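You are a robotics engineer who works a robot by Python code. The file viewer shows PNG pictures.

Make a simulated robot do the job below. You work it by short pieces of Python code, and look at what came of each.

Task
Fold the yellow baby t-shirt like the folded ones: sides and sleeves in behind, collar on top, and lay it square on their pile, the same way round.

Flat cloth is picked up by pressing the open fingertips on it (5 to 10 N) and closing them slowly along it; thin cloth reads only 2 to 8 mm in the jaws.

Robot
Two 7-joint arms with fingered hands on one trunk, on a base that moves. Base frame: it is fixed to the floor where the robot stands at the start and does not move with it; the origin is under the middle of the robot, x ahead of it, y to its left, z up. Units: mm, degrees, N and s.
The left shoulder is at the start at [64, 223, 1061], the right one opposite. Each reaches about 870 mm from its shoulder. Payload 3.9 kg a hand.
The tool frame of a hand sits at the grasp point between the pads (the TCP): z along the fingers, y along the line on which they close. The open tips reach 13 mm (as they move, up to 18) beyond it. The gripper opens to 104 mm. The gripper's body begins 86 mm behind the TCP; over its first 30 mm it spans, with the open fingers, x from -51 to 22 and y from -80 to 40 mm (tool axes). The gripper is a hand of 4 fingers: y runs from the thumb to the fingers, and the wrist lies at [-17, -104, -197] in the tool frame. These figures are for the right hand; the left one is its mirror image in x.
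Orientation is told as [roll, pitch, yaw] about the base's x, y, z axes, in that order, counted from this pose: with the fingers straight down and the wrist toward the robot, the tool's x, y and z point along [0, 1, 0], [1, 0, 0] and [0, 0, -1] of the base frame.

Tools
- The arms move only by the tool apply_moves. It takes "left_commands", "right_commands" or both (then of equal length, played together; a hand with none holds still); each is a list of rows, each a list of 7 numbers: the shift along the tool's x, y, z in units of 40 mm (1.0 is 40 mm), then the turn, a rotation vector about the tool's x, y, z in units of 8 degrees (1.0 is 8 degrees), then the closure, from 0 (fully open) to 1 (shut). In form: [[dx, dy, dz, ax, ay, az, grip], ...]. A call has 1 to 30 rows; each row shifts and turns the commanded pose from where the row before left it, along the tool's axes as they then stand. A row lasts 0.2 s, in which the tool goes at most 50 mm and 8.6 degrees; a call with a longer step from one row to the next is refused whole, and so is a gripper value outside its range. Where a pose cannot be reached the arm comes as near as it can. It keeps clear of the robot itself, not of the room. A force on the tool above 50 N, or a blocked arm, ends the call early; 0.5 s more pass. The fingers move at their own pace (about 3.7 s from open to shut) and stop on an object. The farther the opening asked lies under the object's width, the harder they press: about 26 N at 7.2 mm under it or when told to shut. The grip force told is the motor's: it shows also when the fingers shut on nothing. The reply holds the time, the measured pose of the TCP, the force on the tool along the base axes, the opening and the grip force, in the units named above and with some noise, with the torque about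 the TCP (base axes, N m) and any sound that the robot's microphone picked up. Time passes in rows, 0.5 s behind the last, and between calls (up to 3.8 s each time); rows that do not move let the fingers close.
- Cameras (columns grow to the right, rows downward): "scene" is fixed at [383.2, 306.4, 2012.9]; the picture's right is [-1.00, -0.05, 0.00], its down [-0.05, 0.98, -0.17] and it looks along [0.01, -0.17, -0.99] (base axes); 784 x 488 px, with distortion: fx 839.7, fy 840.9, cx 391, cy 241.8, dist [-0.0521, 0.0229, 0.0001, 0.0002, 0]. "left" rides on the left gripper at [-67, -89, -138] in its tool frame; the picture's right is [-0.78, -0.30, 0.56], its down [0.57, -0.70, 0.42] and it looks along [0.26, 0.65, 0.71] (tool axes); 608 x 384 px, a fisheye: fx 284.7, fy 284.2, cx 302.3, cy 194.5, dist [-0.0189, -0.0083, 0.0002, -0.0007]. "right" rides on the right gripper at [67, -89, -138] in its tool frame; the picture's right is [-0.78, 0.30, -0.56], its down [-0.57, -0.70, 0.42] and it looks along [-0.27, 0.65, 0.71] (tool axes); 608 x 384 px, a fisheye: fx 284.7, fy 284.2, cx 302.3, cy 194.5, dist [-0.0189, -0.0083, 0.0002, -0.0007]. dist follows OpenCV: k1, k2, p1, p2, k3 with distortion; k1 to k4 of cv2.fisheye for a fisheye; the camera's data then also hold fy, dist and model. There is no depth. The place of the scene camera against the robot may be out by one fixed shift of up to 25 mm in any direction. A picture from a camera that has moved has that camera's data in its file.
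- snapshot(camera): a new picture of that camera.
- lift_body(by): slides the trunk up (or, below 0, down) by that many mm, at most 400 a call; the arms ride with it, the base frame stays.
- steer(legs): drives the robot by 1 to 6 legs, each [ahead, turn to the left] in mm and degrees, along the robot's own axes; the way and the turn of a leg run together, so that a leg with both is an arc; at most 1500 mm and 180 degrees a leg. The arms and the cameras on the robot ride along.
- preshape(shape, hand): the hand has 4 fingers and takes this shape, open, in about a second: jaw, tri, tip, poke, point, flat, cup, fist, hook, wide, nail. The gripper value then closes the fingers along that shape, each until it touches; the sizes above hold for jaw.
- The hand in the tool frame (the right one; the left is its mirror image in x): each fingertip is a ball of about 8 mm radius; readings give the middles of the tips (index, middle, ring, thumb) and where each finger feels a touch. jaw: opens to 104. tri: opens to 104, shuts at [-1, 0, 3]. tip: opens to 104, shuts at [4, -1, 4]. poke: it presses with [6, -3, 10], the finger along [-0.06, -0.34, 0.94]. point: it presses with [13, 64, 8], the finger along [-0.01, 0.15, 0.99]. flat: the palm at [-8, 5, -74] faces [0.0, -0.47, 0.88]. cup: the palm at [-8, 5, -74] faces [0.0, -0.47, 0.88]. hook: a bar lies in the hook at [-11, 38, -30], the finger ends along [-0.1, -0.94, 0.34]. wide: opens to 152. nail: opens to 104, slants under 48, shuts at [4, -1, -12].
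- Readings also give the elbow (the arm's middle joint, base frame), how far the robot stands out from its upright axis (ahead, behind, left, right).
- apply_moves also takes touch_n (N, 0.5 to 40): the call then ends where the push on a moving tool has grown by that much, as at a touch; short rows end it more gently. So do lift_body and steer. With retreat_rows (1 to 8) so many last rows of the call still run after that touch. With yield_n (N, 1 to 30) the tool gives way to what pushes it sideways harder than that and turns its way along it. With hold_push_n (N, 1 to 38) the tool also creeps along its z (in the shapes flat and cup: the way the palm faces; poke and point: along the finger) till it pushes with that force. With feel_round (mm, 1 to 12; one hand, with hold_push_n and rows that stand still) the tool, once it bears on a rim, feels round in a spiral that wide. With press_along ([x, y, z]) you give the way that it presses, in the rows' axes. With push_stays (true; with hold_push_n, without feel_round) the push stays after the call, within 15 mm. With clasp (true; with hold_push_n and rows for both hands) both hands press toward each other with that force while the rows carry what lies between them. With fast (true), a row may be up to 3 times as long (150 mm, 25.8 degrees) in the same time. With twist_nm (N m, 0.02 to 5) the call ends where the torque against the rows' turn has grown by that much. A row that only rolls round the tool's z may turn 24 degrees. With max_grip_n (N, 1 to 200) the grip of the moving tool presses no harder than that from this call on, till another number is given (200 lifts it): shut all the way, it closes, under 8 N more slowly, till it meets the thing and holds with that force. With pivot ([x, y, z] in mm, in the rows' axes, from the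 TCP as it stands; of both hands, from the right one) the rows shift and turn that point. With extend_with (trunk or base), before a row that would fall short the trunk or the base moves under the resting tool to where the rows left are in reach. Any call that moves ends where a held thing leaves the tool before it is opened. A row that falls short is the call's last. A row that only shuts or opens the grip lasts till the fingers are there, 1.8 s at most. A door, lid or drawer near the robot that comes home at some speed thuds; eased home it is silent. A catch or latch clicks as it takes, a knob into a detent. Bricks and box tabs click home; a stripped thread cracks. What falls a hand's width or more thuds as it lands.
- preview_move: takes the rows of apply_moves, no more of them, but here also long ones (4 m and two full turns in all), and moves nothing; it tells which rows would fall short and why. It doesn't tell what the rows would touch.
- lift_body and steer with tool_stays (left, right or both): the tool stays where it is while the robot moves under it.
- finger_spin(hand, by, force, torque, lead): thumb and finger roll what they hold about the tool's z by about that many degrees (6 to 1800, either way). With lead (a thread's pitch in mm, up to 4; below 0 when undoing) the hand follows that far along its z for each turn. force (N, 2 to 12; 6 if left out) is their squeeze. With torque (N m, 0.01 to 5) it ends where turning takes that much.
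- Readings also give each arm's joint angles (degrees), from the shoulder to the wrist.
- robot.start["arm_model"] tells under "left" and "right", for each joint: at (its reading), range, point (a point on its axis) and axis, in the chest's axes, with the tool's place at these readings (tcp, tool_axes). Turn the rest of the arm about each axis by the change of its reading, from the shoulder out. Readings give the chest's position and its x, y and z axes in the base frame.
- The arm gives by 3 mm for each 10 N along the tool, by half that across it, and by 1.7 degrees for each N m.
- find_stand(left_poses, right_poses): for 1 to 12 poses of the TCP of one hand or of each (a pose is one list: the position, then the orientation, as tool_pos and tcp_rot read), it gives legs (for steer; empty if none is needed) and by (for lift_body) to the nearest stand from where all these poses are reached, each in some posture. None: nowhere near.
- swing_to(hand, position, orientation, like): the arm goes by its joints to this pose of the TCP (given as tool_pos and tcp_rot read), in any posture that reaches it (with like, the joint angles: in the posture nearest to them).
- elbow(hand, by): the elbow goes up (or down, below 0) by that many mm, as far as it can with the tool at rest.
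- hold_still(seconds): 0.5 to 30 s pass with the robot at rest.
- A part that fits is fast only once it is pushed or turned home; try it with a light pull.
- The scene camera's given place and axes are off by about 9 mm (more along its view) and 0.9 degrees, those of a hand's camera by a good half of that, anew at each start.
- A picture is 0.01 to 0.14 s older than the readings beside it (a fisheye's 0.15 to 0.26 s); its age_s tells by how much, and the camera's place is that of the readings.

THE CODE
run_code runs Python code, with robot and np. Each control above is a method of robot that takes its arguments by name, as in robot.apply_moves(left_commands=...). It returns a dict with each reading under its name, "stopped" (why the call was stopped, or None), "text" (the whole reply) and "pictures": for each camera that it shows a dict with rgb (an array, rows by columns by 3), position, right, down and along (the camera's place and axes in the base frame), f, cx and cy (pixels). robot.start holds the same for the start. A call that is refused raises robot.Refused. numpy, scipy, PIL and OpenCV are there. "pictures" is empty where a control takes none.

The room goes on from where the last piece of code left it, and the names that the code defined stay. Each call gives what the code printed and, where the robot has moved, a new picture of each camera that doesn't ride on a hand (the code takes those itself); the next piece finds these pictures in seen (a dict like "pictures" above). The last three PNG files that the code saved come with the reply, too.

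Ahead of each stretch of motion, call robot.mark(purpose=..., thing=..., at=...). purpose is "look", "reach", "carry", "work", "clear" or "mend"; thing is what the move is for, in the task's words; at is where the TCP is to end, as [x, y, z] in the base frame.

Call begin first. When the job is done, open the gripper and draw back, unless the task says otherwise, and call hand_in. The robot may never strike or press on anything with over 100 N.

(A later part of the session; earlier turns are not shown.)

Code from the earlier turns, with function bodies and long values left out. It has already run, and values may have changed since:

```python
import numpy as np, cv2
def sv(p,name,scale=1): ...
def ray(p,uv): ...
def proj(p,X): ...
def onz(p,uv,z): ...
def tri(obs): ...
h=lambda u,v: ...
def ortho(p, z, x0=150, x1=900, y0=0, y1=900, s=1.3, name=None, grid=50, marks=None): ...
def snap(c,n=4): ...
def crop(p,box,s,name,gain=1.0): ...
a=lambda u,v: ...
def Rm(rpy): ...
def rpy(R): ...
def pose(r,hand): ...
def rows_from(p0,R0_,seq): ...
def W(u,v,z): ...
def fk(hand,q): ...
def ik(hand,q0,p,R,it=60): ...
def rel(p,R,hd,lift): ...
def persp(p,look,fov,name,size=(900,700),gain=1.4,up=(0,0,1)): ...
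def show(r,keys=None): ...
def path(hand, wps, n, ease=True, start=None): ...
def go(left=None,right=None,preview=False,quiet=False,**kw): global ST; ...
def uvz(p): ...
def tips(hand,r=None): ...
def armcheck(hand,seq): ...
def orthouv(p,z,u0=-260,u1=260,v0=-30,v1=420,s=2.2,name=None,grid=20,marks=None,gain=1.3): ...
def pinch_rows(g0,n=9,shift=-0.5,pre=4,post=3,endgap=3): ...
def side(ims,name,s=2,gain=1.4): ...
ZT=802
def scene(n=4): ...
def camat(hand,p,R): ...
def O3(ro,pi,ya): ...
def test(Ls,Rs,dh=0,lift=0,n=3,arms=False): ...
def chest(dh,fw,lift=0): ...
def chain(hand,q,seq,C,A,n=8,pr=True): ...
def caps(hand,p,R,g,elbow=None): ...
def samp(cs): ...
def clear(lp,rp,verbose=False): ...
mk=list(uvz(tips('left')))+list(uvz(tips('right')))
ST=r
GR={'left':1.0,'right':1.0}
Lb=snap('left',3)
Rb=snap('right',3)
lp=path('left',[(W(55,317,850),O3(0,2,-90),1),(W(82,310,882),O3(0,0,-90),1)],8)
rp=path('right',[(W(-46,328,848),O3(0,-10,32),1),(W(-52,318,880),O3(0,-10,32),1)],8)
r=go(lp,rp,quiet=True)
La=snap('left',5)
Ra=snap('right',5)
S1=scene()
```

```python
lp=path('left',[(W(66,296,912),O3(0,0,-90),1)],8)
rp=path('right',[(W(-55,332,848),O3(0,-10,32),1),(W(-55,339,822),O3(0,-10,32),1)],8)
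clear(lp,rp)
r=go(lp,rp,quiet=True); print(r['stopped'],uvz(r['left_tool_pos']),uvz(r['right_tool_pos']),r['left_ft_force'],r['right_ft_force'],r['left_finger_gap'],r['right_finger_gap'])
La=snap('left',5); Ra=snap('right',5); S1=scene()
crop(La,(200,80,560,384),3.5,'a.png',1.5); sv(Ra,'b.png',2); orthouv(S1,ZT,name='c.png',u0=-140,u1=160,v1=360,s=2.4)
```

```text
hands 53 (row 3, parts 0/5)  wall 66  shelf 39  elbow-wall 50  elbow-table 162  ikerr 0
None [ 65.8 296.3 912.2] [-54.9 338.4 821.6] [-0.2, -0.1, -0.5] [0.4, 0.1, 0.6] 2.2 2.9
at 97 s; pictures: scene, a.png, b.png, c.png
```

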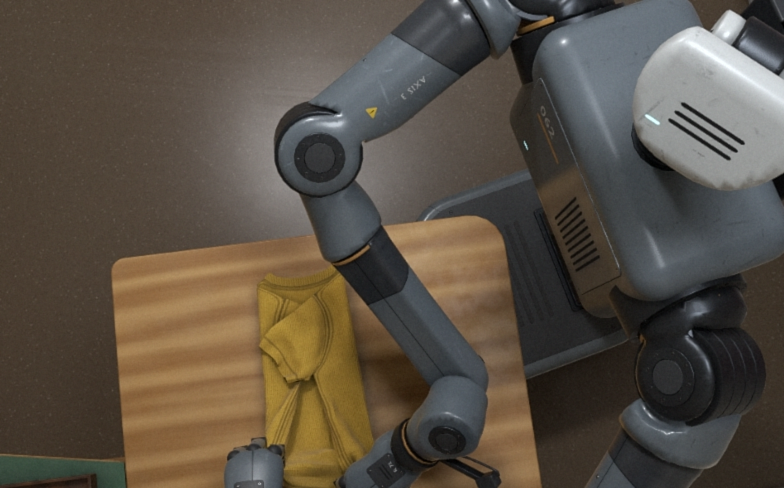

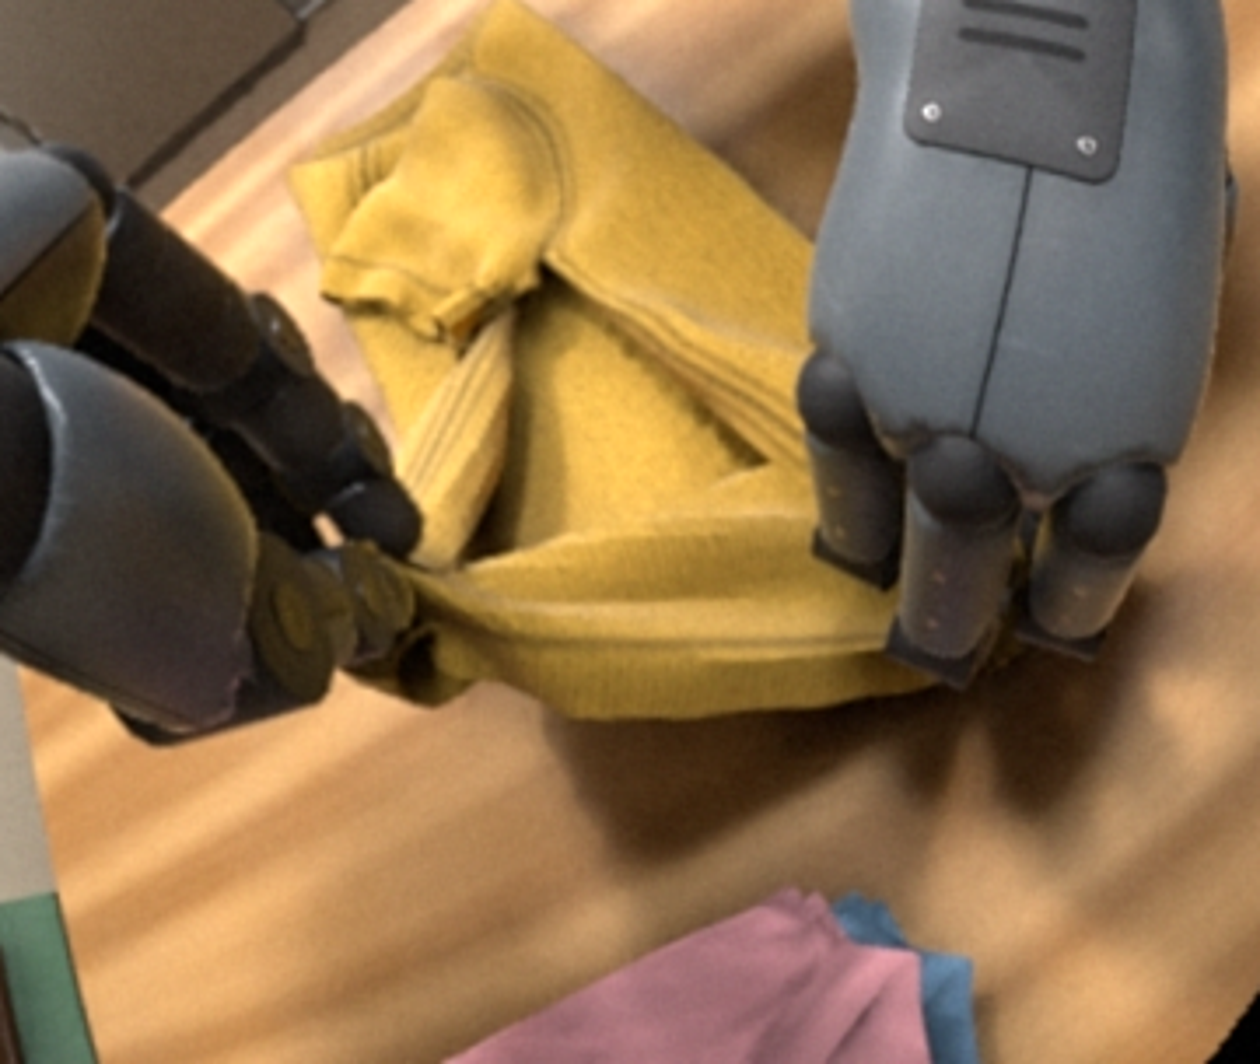

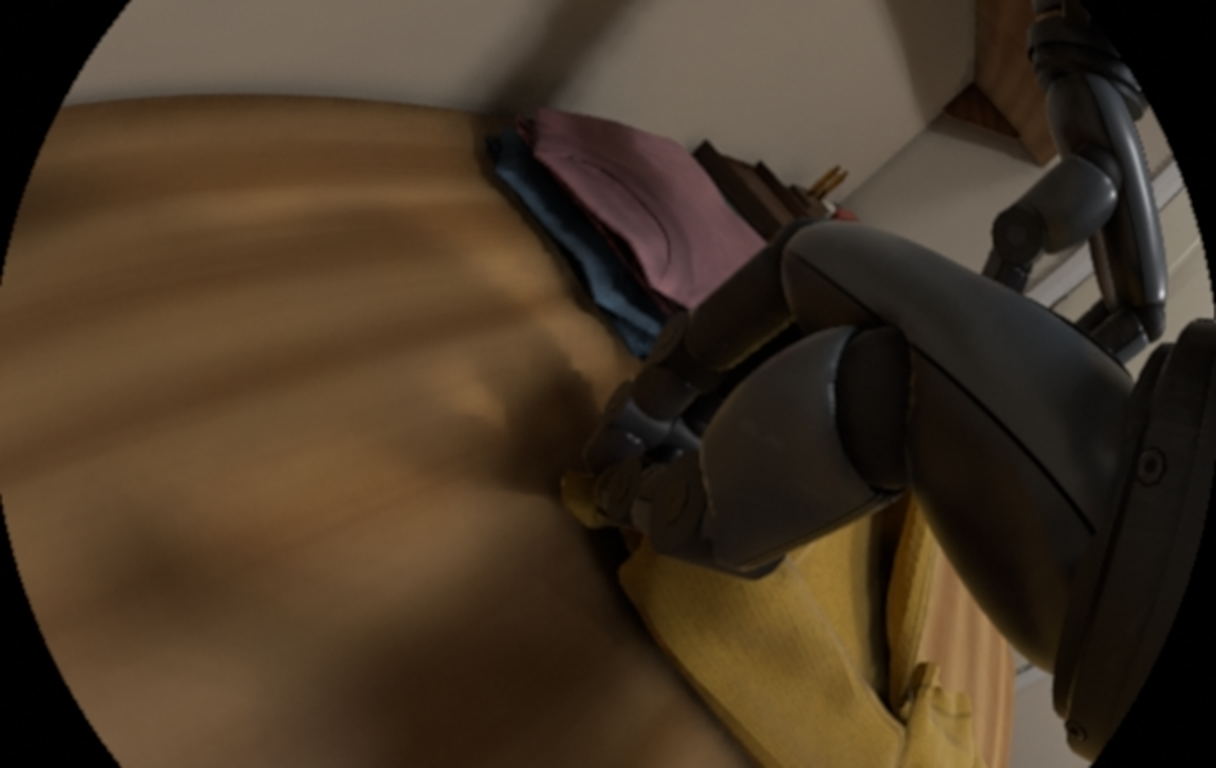

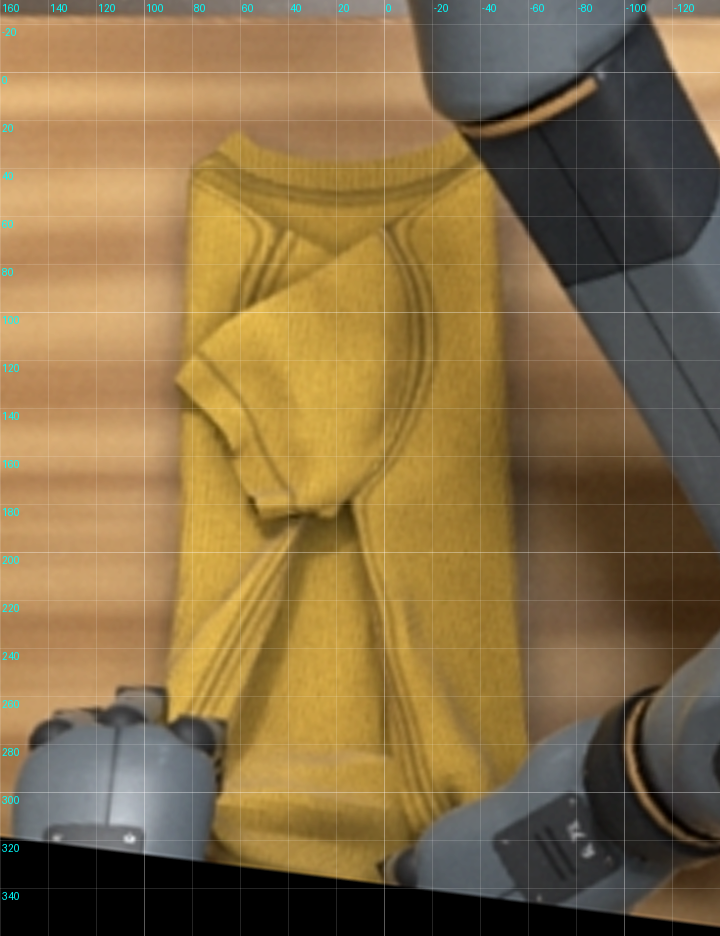

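```python
lp=path('left',[(W(86,316,876),O3(0,6,-90),1),(W(78,324,846),O3(0,12,-90),1)],8)
rp=[(W(-55,338.5,821.5),O3(0,-10,32),1)]*8
for g in (0.93,0.86,0.79,0.76):
    lp.append(lp[-1]); rp.append((W(-55,338.5,822+(1-g)*20),O3(0,-10,32),g))
GR['right']=.76
rp+=path('right',[(W(-60,335,862),O3(0,-10,32),.76),(W(-110,270,900),O3(0,-10,30),.76)],7,start=rp[-1][:2]); lp+=[lp[-1]]*7
clear(lp,rp)
r=go(lp,rp,quiet=True); print(r['stopped'],uvz(r['left_tool_pos']),uvz(r['right_tool_pos']),r['left_ft_force'],r['right_ft_force'],r['left_finger_gap'],r['right_finger_gap'])
La=snap('left',5); Ra=snap('right',5); S1=scene()
crop(La,(200,80,560,384),3.5,'a.png',1.5); sv(Ra,'b.png',2); orthouv(S1,ZT,name='c.png',u0=-140,u1=160,v1=360,s=2.4)
```

```text
hands 42 (row 14, parts 16/14)  wall 68  shelf 42  elbow-wall 52  elbow-table 160  ikerr 0
None [ 77.6 323.9 846.3] [-109.9  269.7  900.4] [-0.1, -0.3, 0.0] [0.2, 0.0, -0.1] 2.2 24.1
at 102 s; pictures: scene, a.png, b.png, c.png
```

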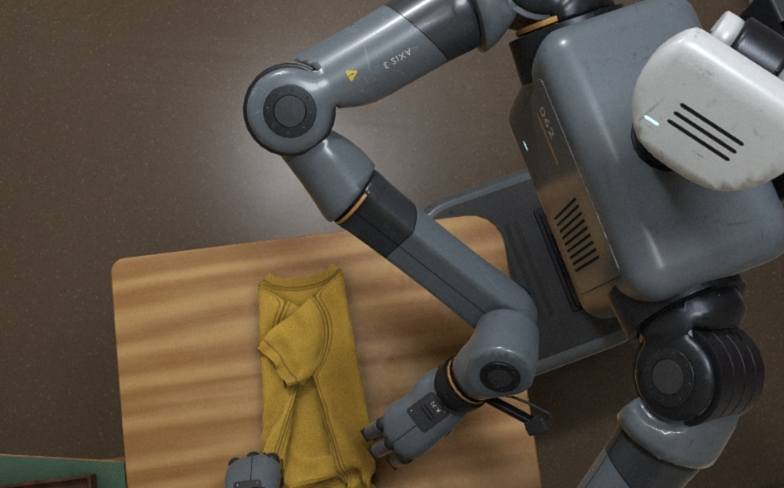

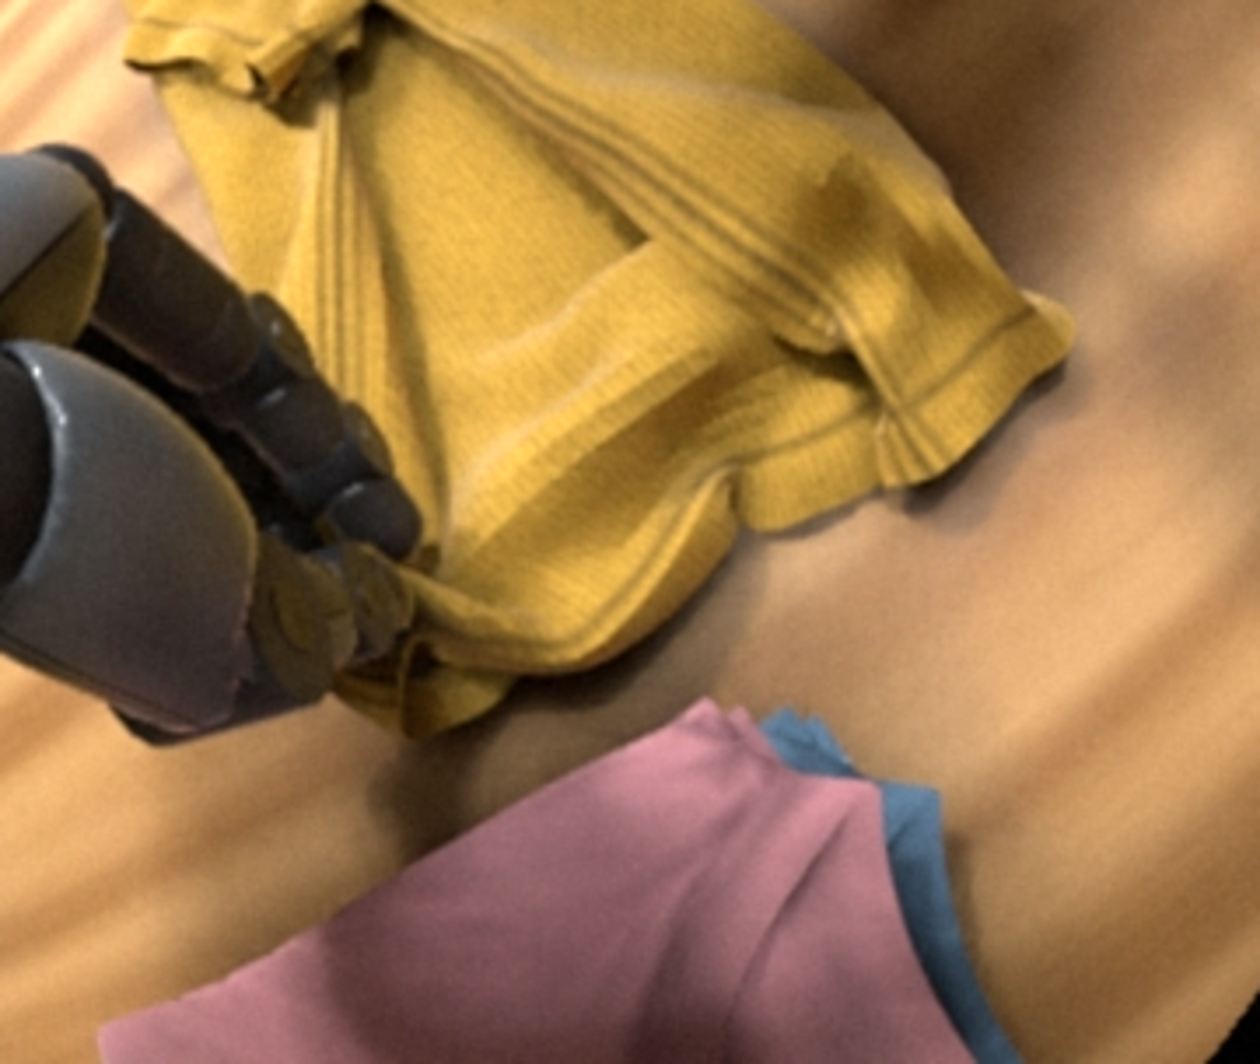

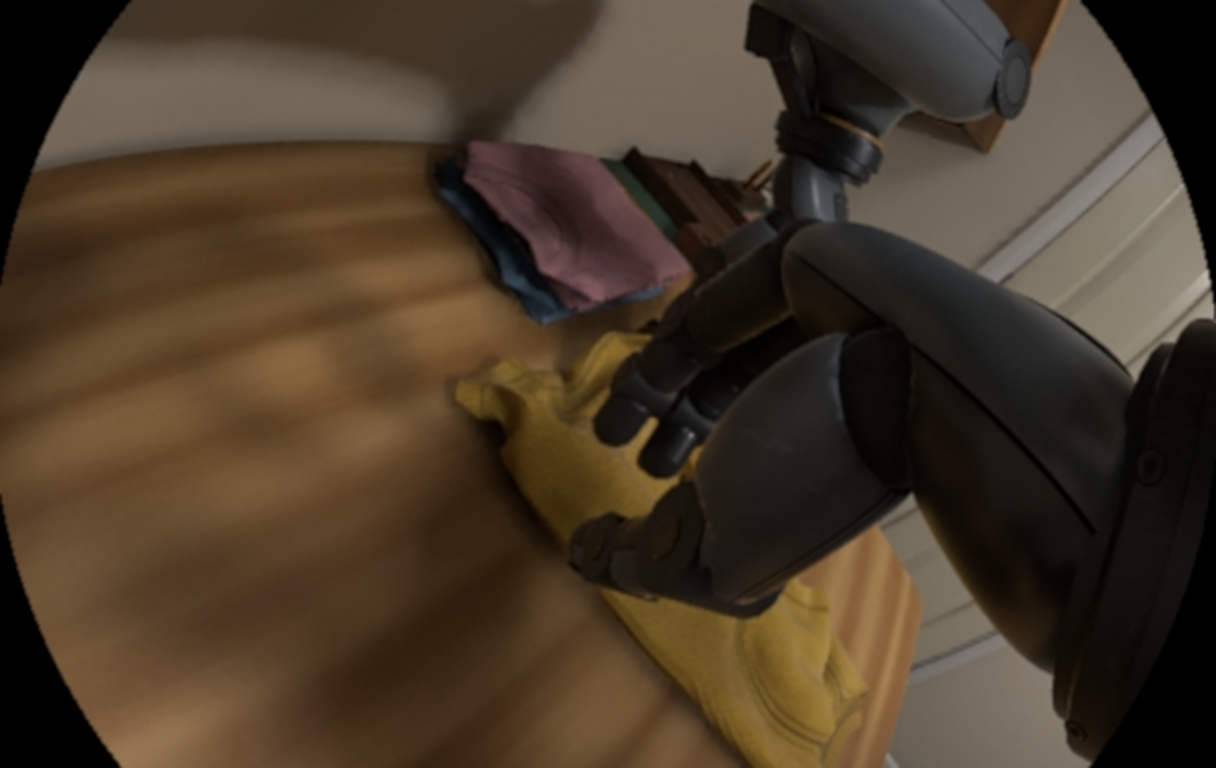

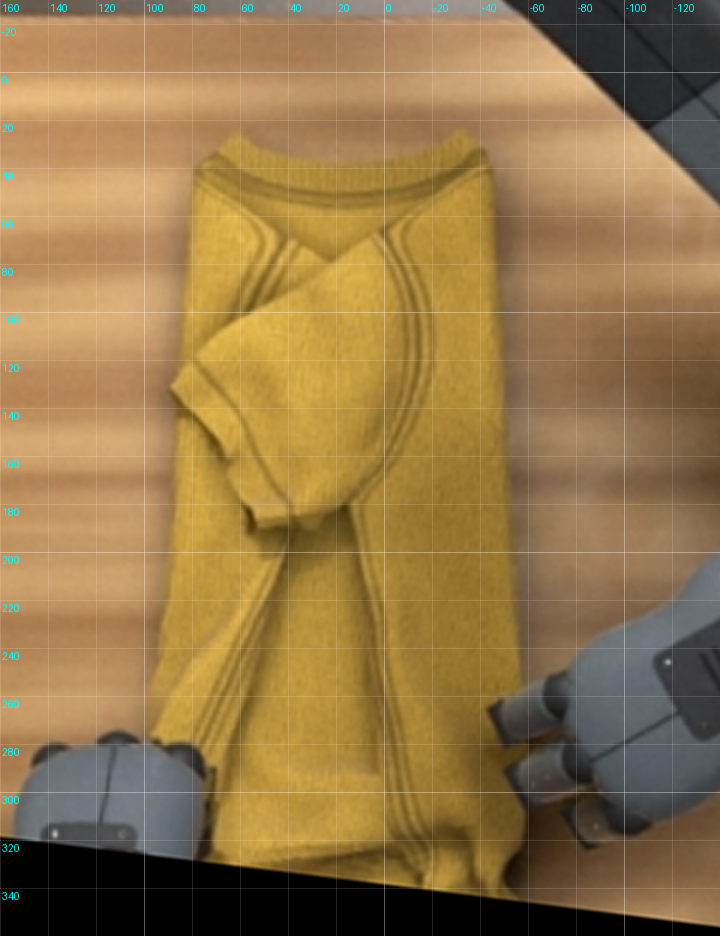

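```python
lp=path('left',[(W(54,326,845),O3(0,12,-90),1),(W(34,327,830),O3(0,12,-90),1)],6)
clear(lp,None)
r=go(lp,None,quiet=True); print(r['stopped'],uvz(r['left_tool_pos']),r['left_ft_force'],r['left_finger_gap'])
La=snap('left',5); Ra=snap('right',5); S1=scene()
crop(La,(200,80,560,384),3.5,'a.png',1.5); orthouv(S1,ZT,name='c.png',u0=-140,u1=160,v1=360,s=2.4)
```

```text
hands 65 (row 5, parts 9/5)  wall 57  shelf 85  elbow-wall 41  elbow-table 149  ikerr 0
None [ 33.8 327.  829.6] [0.0, -0.5, 0.2] 2.2
at 104 s; pictures: scene, a.png, c.png
```

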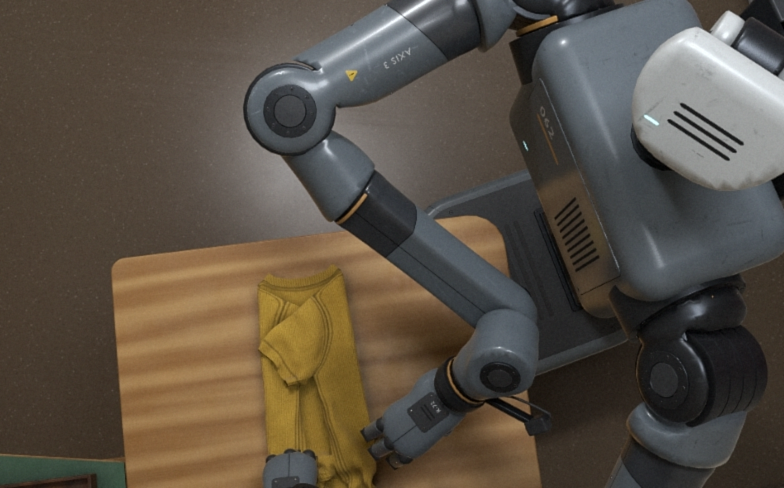

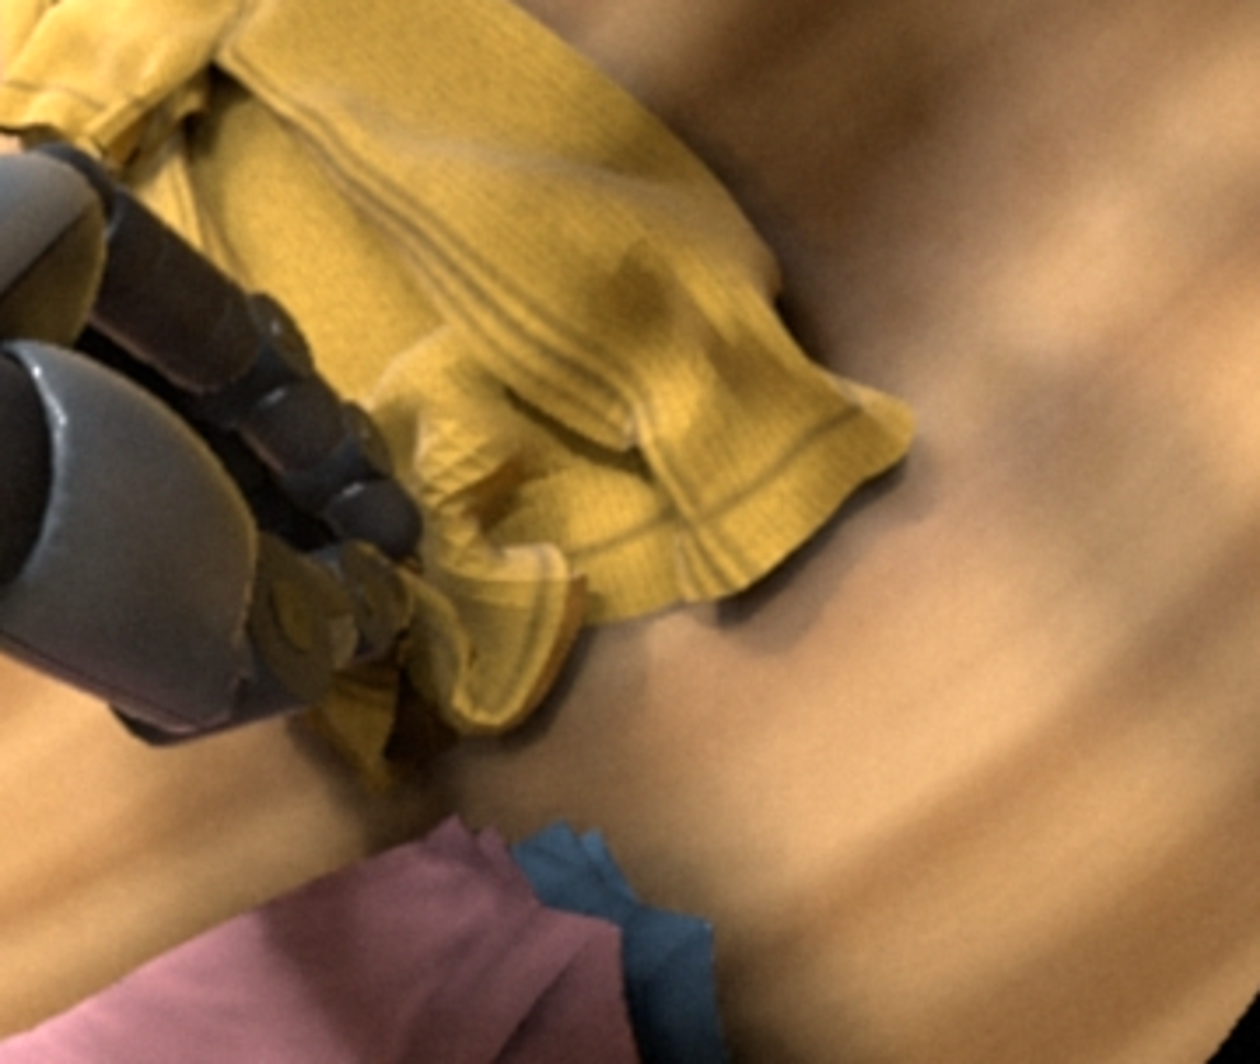

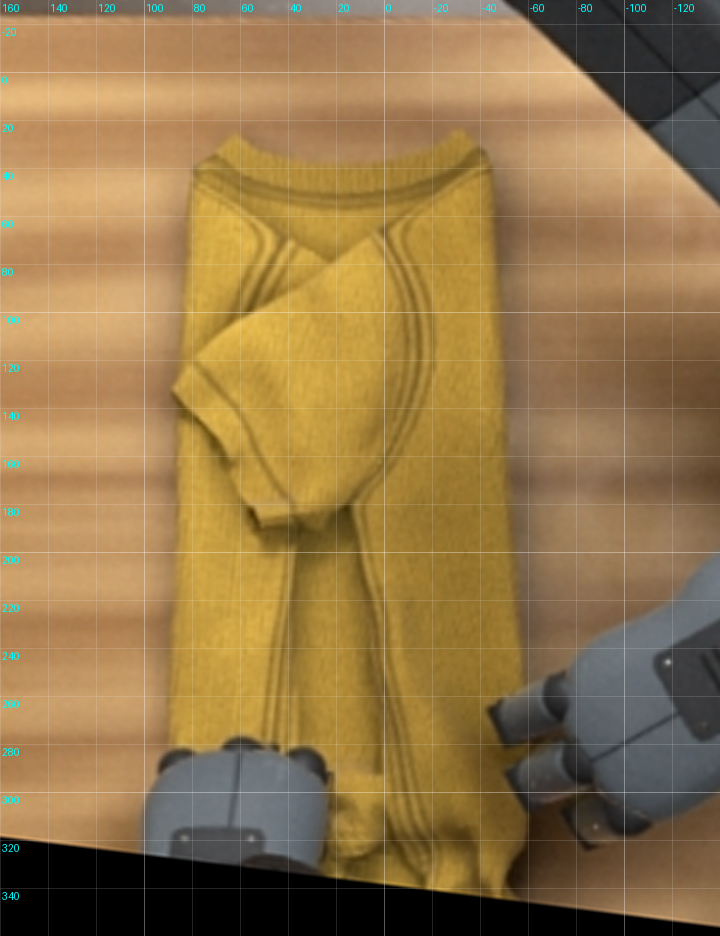

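```python
lp=path('left',[(W(23,328,825),O3(0,10,-90),1)],3)
for g in (0.93,0.86,0.79,0.76):
    lp.append((W(23,328,825+(1-g)*20),O3(0,10,-90),g))
rp=[(*pose(ST,'right'),.76)]*7
GR['left']=.76
lp+=path('left',[(W(25,322,872),O3(0,6,-90),.76),(W(55,215,900),O3(0,0,-90),.76)],8,start=lp[-1][:2])
rp+=path('right',[(W(-100,190,900),O3(0,-8,25),.76)],8)
clear(lp,rp)
robot.mark(purpose='reach',thing='shoulders of the yellow baby t-shirt',at=[float(x) for x in W(64,58,818)])
r=go(lp,rp,quiet=True); print(r['stopped'],uvz(r['left_tool_pos']),r['left_ft_force'],r['left_finger_gap'])
La=snap('left',6); Ra=snap('right',6); S1=scene()
sv(La,'a.png',2); crop(Ra,(100,60,360,330),4.5,'b.png',1.8); orthouv(Ra,812,name='c.png',u0=-120,u1=160,v0=100,v1=420,s=3,gain=1.7)
```

```text
hands 55 (row 7, parts 9/5)  wall 49  shelf 50  elbow-wall 33  elbow-table 146  ikerr 0
None [ 55.3 214.5 900.4] [-0.2, -0.1, -0.1] 24.5
at 108 s; pictures: scene, a.png, b.png, c.png
```

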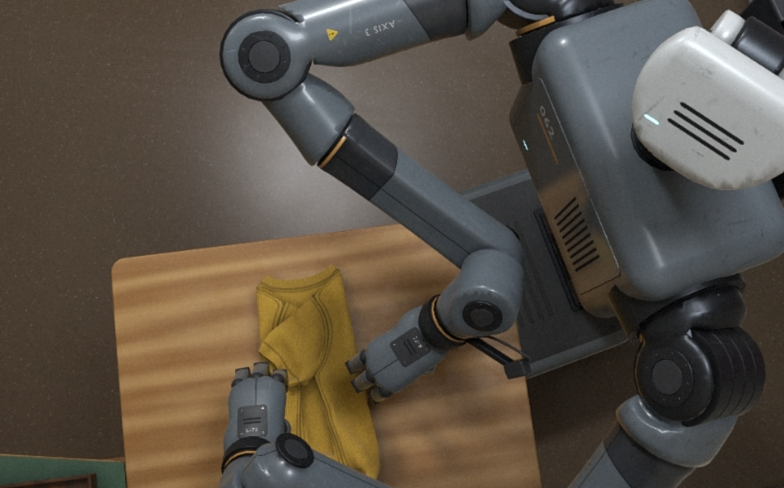

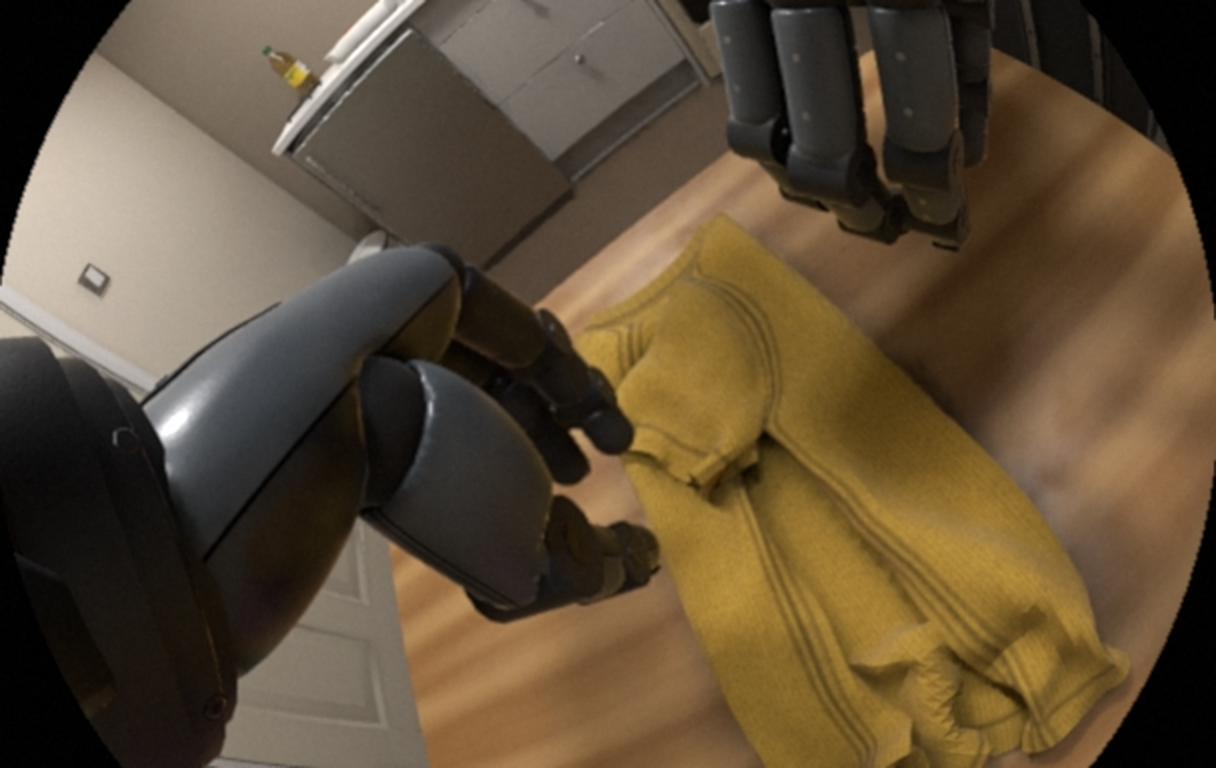

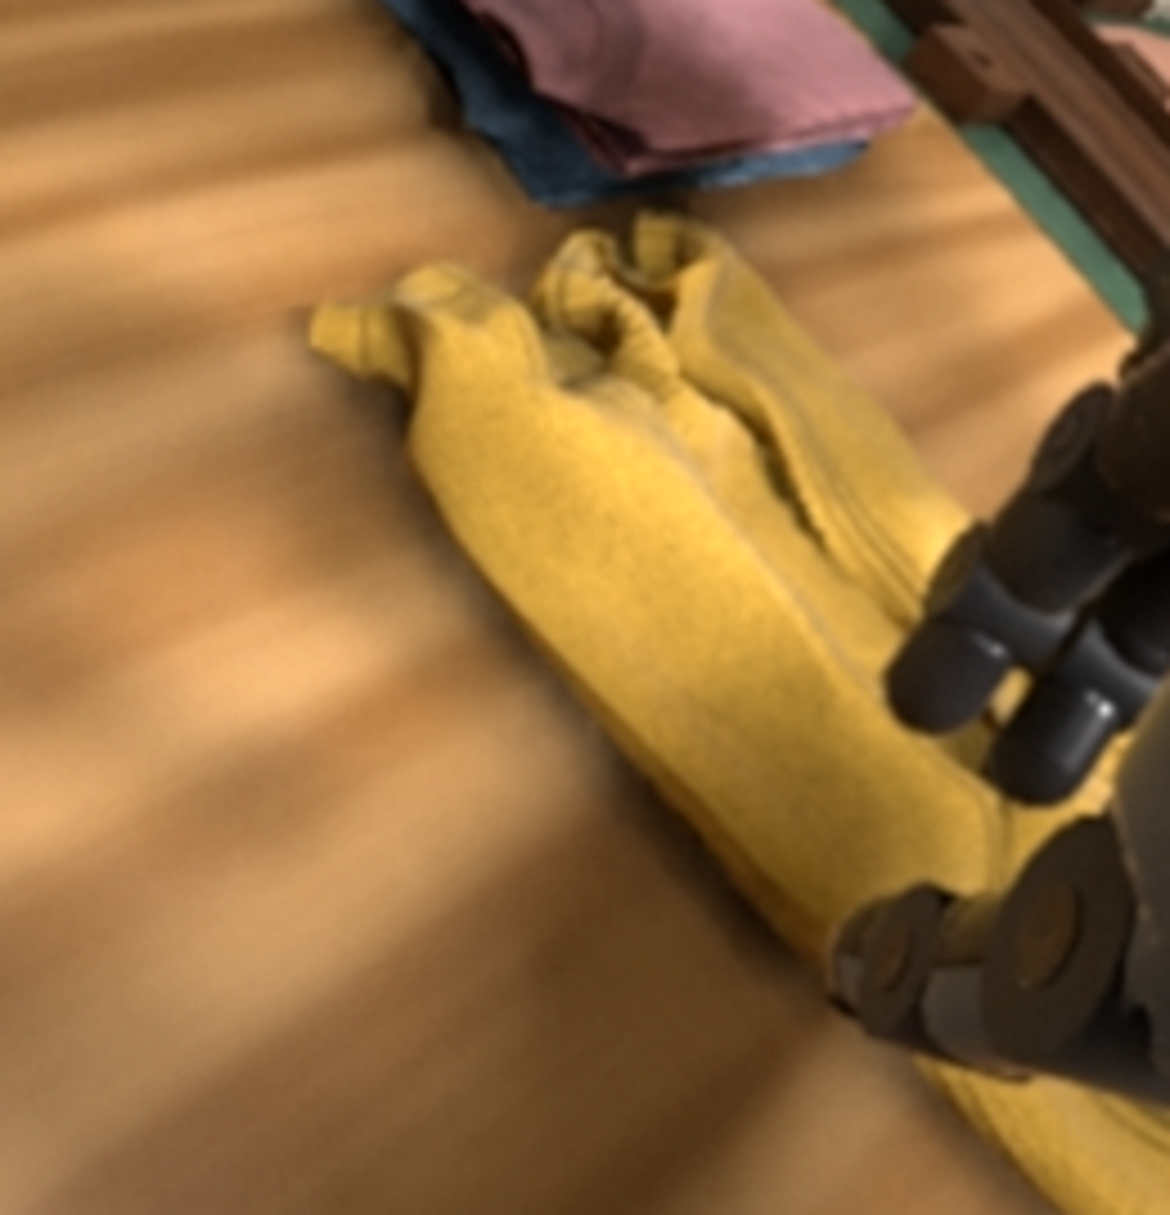

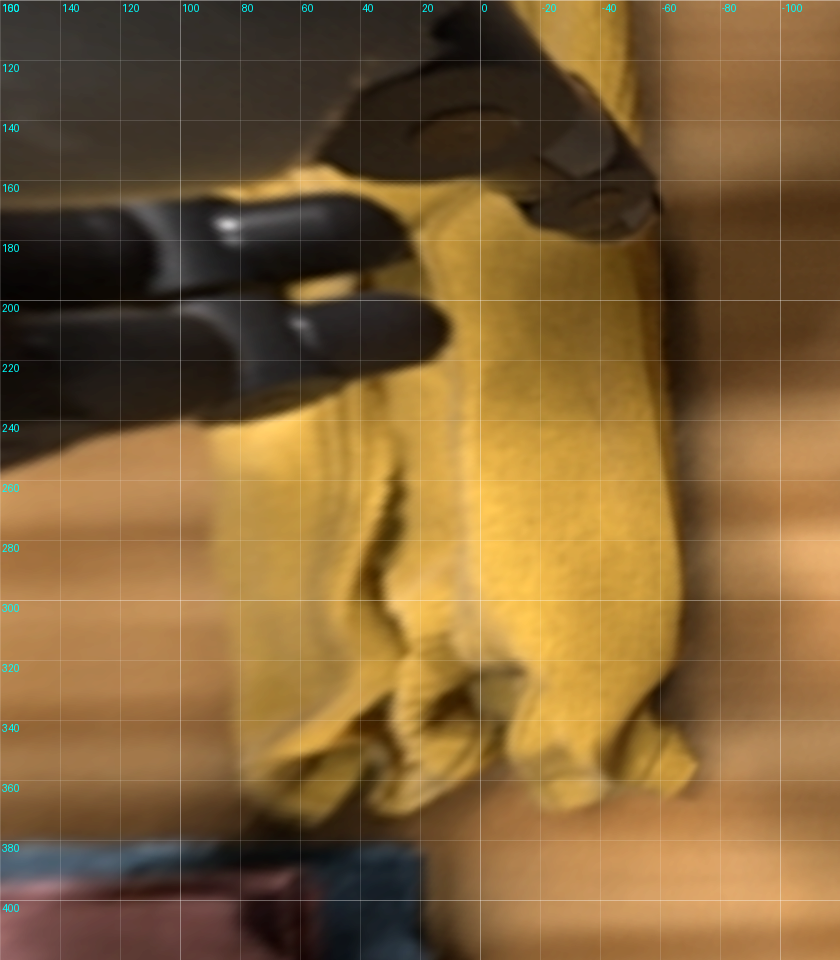

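```python
lp=path('left',[(W(65,85,880),O3(0,0,-90),.79),(W(66,59,846),O3(0,0,-90),.79)],9)
rp=path('right',[(W(-48,82,880),O3(0,-6,20),.79),(W(-31,59,846),O3(0,-5,18),.79)],9)
clear(lp,rp); go(lp,rp,preview=True)
r=go(lp,rp,quiet=True); print(r['stopped'],uvz(r['left_tool_pos']),uvz(r['right_tool_pos']),r['left_ft_force'],r['right_ft_force'])
La=snap('left',4); Ra=snap('right',4); S1=scene()
mk=list(uvz(tips('left')))+list(uvz(tips('right'))); print(np.array(mk))
orthouv(La,808,name='a.png',u0=-100,u1=130,v0=-10,v1=180,s=4.2,marks=mk,gain=1.4); orthouv(Ra,808,name='b.png',u0=-100,u1=130,v0=-10,v1=180,s=4.2,marks=mk,gain=1.6)
orthouv(S1,ZT,name='c.png',u0=-140,u1=160,v1=360,s=2.4,marks=mk)
```

```text
hands 16 (row 8, parts 1/5)  wall 89  shelf 51  elbow-wall 73  elbow-table 119  ikerr 17
every row is in reach
left_commands max step 23.536422150698847 0.041067149374845124
right_commands max step 22.46063053838851 0.9990576230140271
None [ 65.6  58.8 845.5] [-30.4  58.5 847. ] [0.3, -0.2, 0.1] [-0.2, -0.1, 0.1]
[[ 56.6  41.  842.2]
 [ 76.6  40.3 841.4]
 [ 96.5  40.2 845.4]
 [ 65.8  78.9 842.3]
 [-15.3  71.8 844.6]
 [ -8.8  53.8 844.6]
 [ -3.   35.  849.6]
 [-49.1  51.9 842.8]]
at 110 s; pictures: scene, a.png, b.png, c.png
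```

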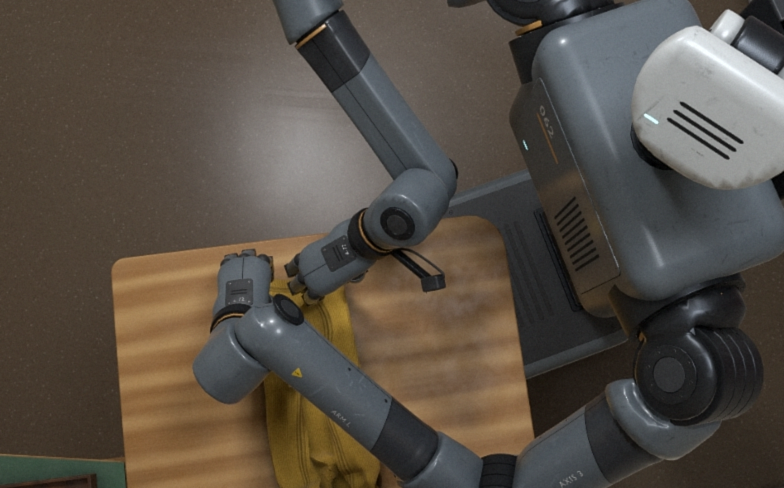

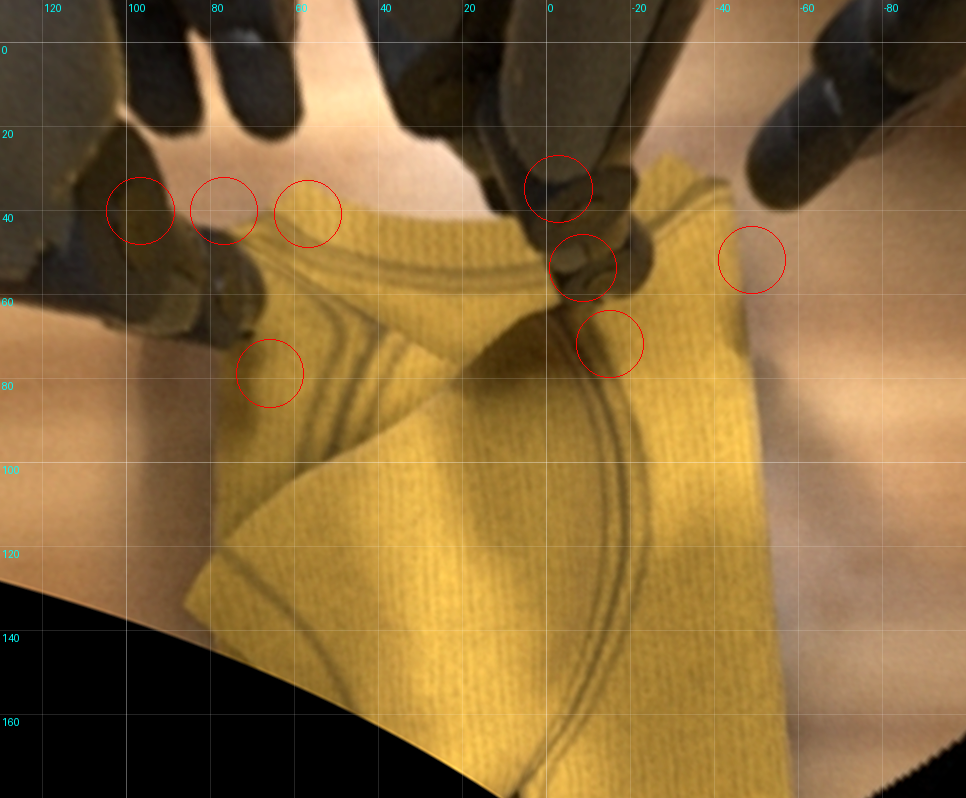

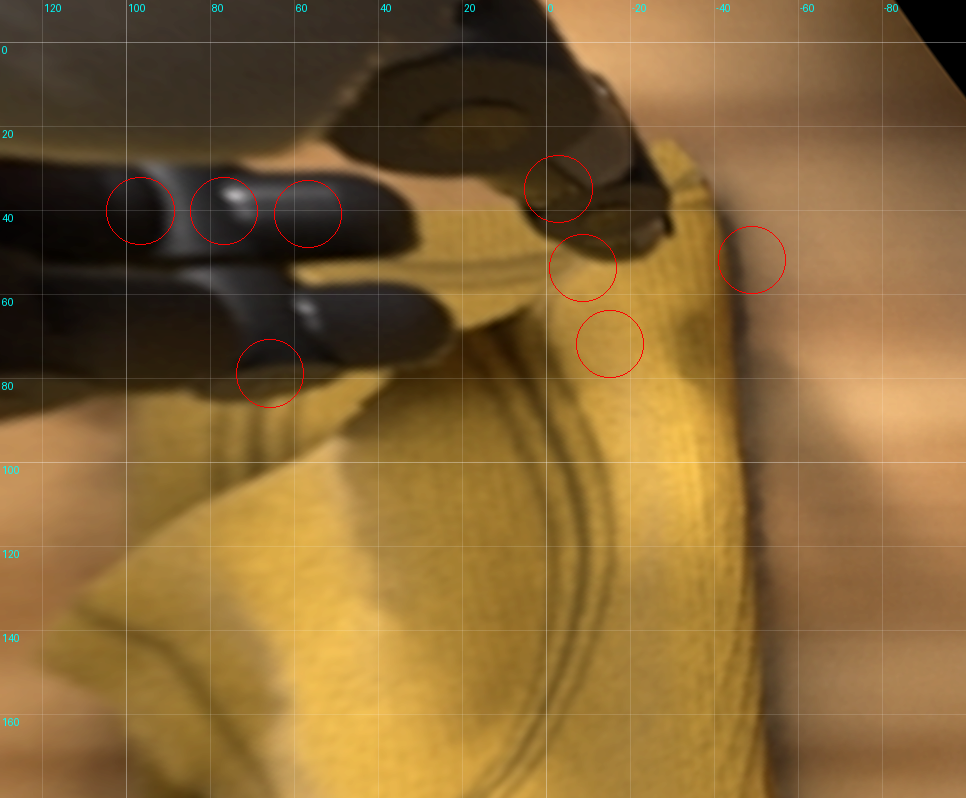

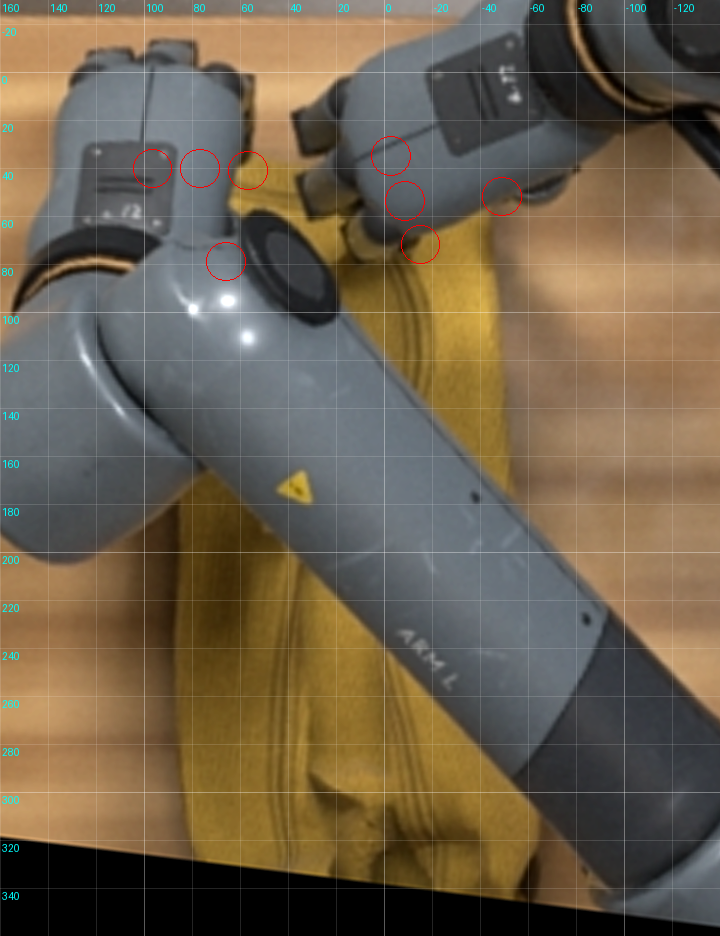

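```python
print(ST['right_joint angles'],ST['left_joint angles'])
lp=path('left',[(W(64,64,830),O3(0,0,-90),.79),(W(64,64,812),O3(0,0,-90),.79)],7,ease=False)
rp=path('right',[(W(-31,59,830),O3(0,-5,18),.79),(W(-31,59,812),O3(0,-5,18),.79)],7,ease=False)
clear(lp,rp)
r=go(lp,rp,touch_n=2.5,quiet=True); print(r['stopped'],uvz(r['left_tool_pos']),uvz(r['right_tool_pos']),r['left_ft_force'],r['right_ft_force'],r.get('left_touch'),r.get('right_touch'))
La=snap('left',2); Ra=snap('right',2)
robot.mark(purpose='work',thing='pinch both shoulders of the yellow baby t-shirt',at=[float(x) for x in W(64,64,815)])
r=robot.apply_moves(left_commands=pinch_rows(.79,n=7,shift=0),right_commands=pinch_rows(.79,n=7,shift=0),hold_push_n=7); ST=r; GR={'left':1.0,'right':1.0}; show(r)
Lb=snap('left',3); Rb=snap('right',3)
side([La['rgb'][120:354,240:480],Lb['rgb'][120:354,240:480]],'a.png',3.2,1.5)
side([Ra['rgb'][120:354,130:370],Rb['rgb'][120:354,130:370]],'b.png',3.2,1.8)
print(uvz(tips('left')),uvz(tips('right')))
```

```text
[70.2, 53.1, -105.1, 141.1, 12.6, -84.6, 113.2] [42.0, 26.1, -43.2, 100.4, 74.9, -79.9, -41.5]
hands 12 (row 3, parts 1/5)  wall 155  shelf 167  elbow-wall 139  elbow-table 110  ikerr 0
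stopped in row 7 (right hand): the force on the tool changed by as much as was asked; the commanded pose now lies on the row's line, as far along as the tool got [ 64.7  64.8 817.1] [-31.1  58.7 815.7] [0.1, -0.3, 0.3] [0.1, -0.1, 0.7] None None
time: 116.7
left_tool_pos: [574.5, 190.4, 813.6]
left_tcp_rot: [0.4, -0.1, -79.2]
left_ft_force: [-0.4, 0.8, 6.1]
left_mean force: [-0.32, -0.06, 6.28]
left_wrist_torque: [0.05, 0.02, 0.0]
left_finger_gap: 3.2
left_grasp_force: 26.0
left_shape: jaw
left_fingertips: [[-8.4, 8.6, 3.1], [10.1, 8.9, 2.8], [30.7, 4.6, 0.6], [-0.9, -4.9, 1.4]]
left_joint angles: [39.6, 26.1, -44.8, 98.5, 73.1, -77.0, -44.1]
left_elbow: [246.1, 428.0, 971.0]
right_tool_pos: [482.0, 168.9, 815.2]
right_tcp_rot: [0.1, -5.3, 28.0]
right_ft_force: [1.4, 0.6, 7.9]
right_mean force: [0.65, -0.07, 6.56]
right_wrist_torque: [0.09, -0.05, -0.03]
right_finger_gap: 2.9
right_grasp_force: 25.5
right_shape: jaw
right_fingertips: [[8.1, 10.2, 3.7], [-10.8, 10.1, 3.8], [-29.5, 4.8, 0.4], [-0.3, -6.7, 0.5]]
right_joint angles: [67.3, 50.7, -107.8, 136.6, 8.1, -82.8, 115.2]
right_elbow: [549.9, -189.2, 1109.0]
left joints allow a turn about the tool's z of: [150.0, -70.0]
right joints allow a turn about the tool's z of: [60.0, -150.0]
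robot x, y, heading: [105.9, 36.0, 23.0]
stands out: [580.0, 240.0, 380.0, 460.0]
chest position: [103.5, 35.2, 1159.5]
[[ 55.8  55.2 810.5]
 [ 74.3  55.  810.9]
 [ 94.8  59.5 813.2]
 [ 63.2  68.8 812.2]] [[-23.2  70.3 812.5]
 [-17.6  52.3 812.3]
 [-17.3  32.8 815.2]
 [-37.   57.1 814.1]]
at 117 s; pictures: scene, a.png, b.png
```

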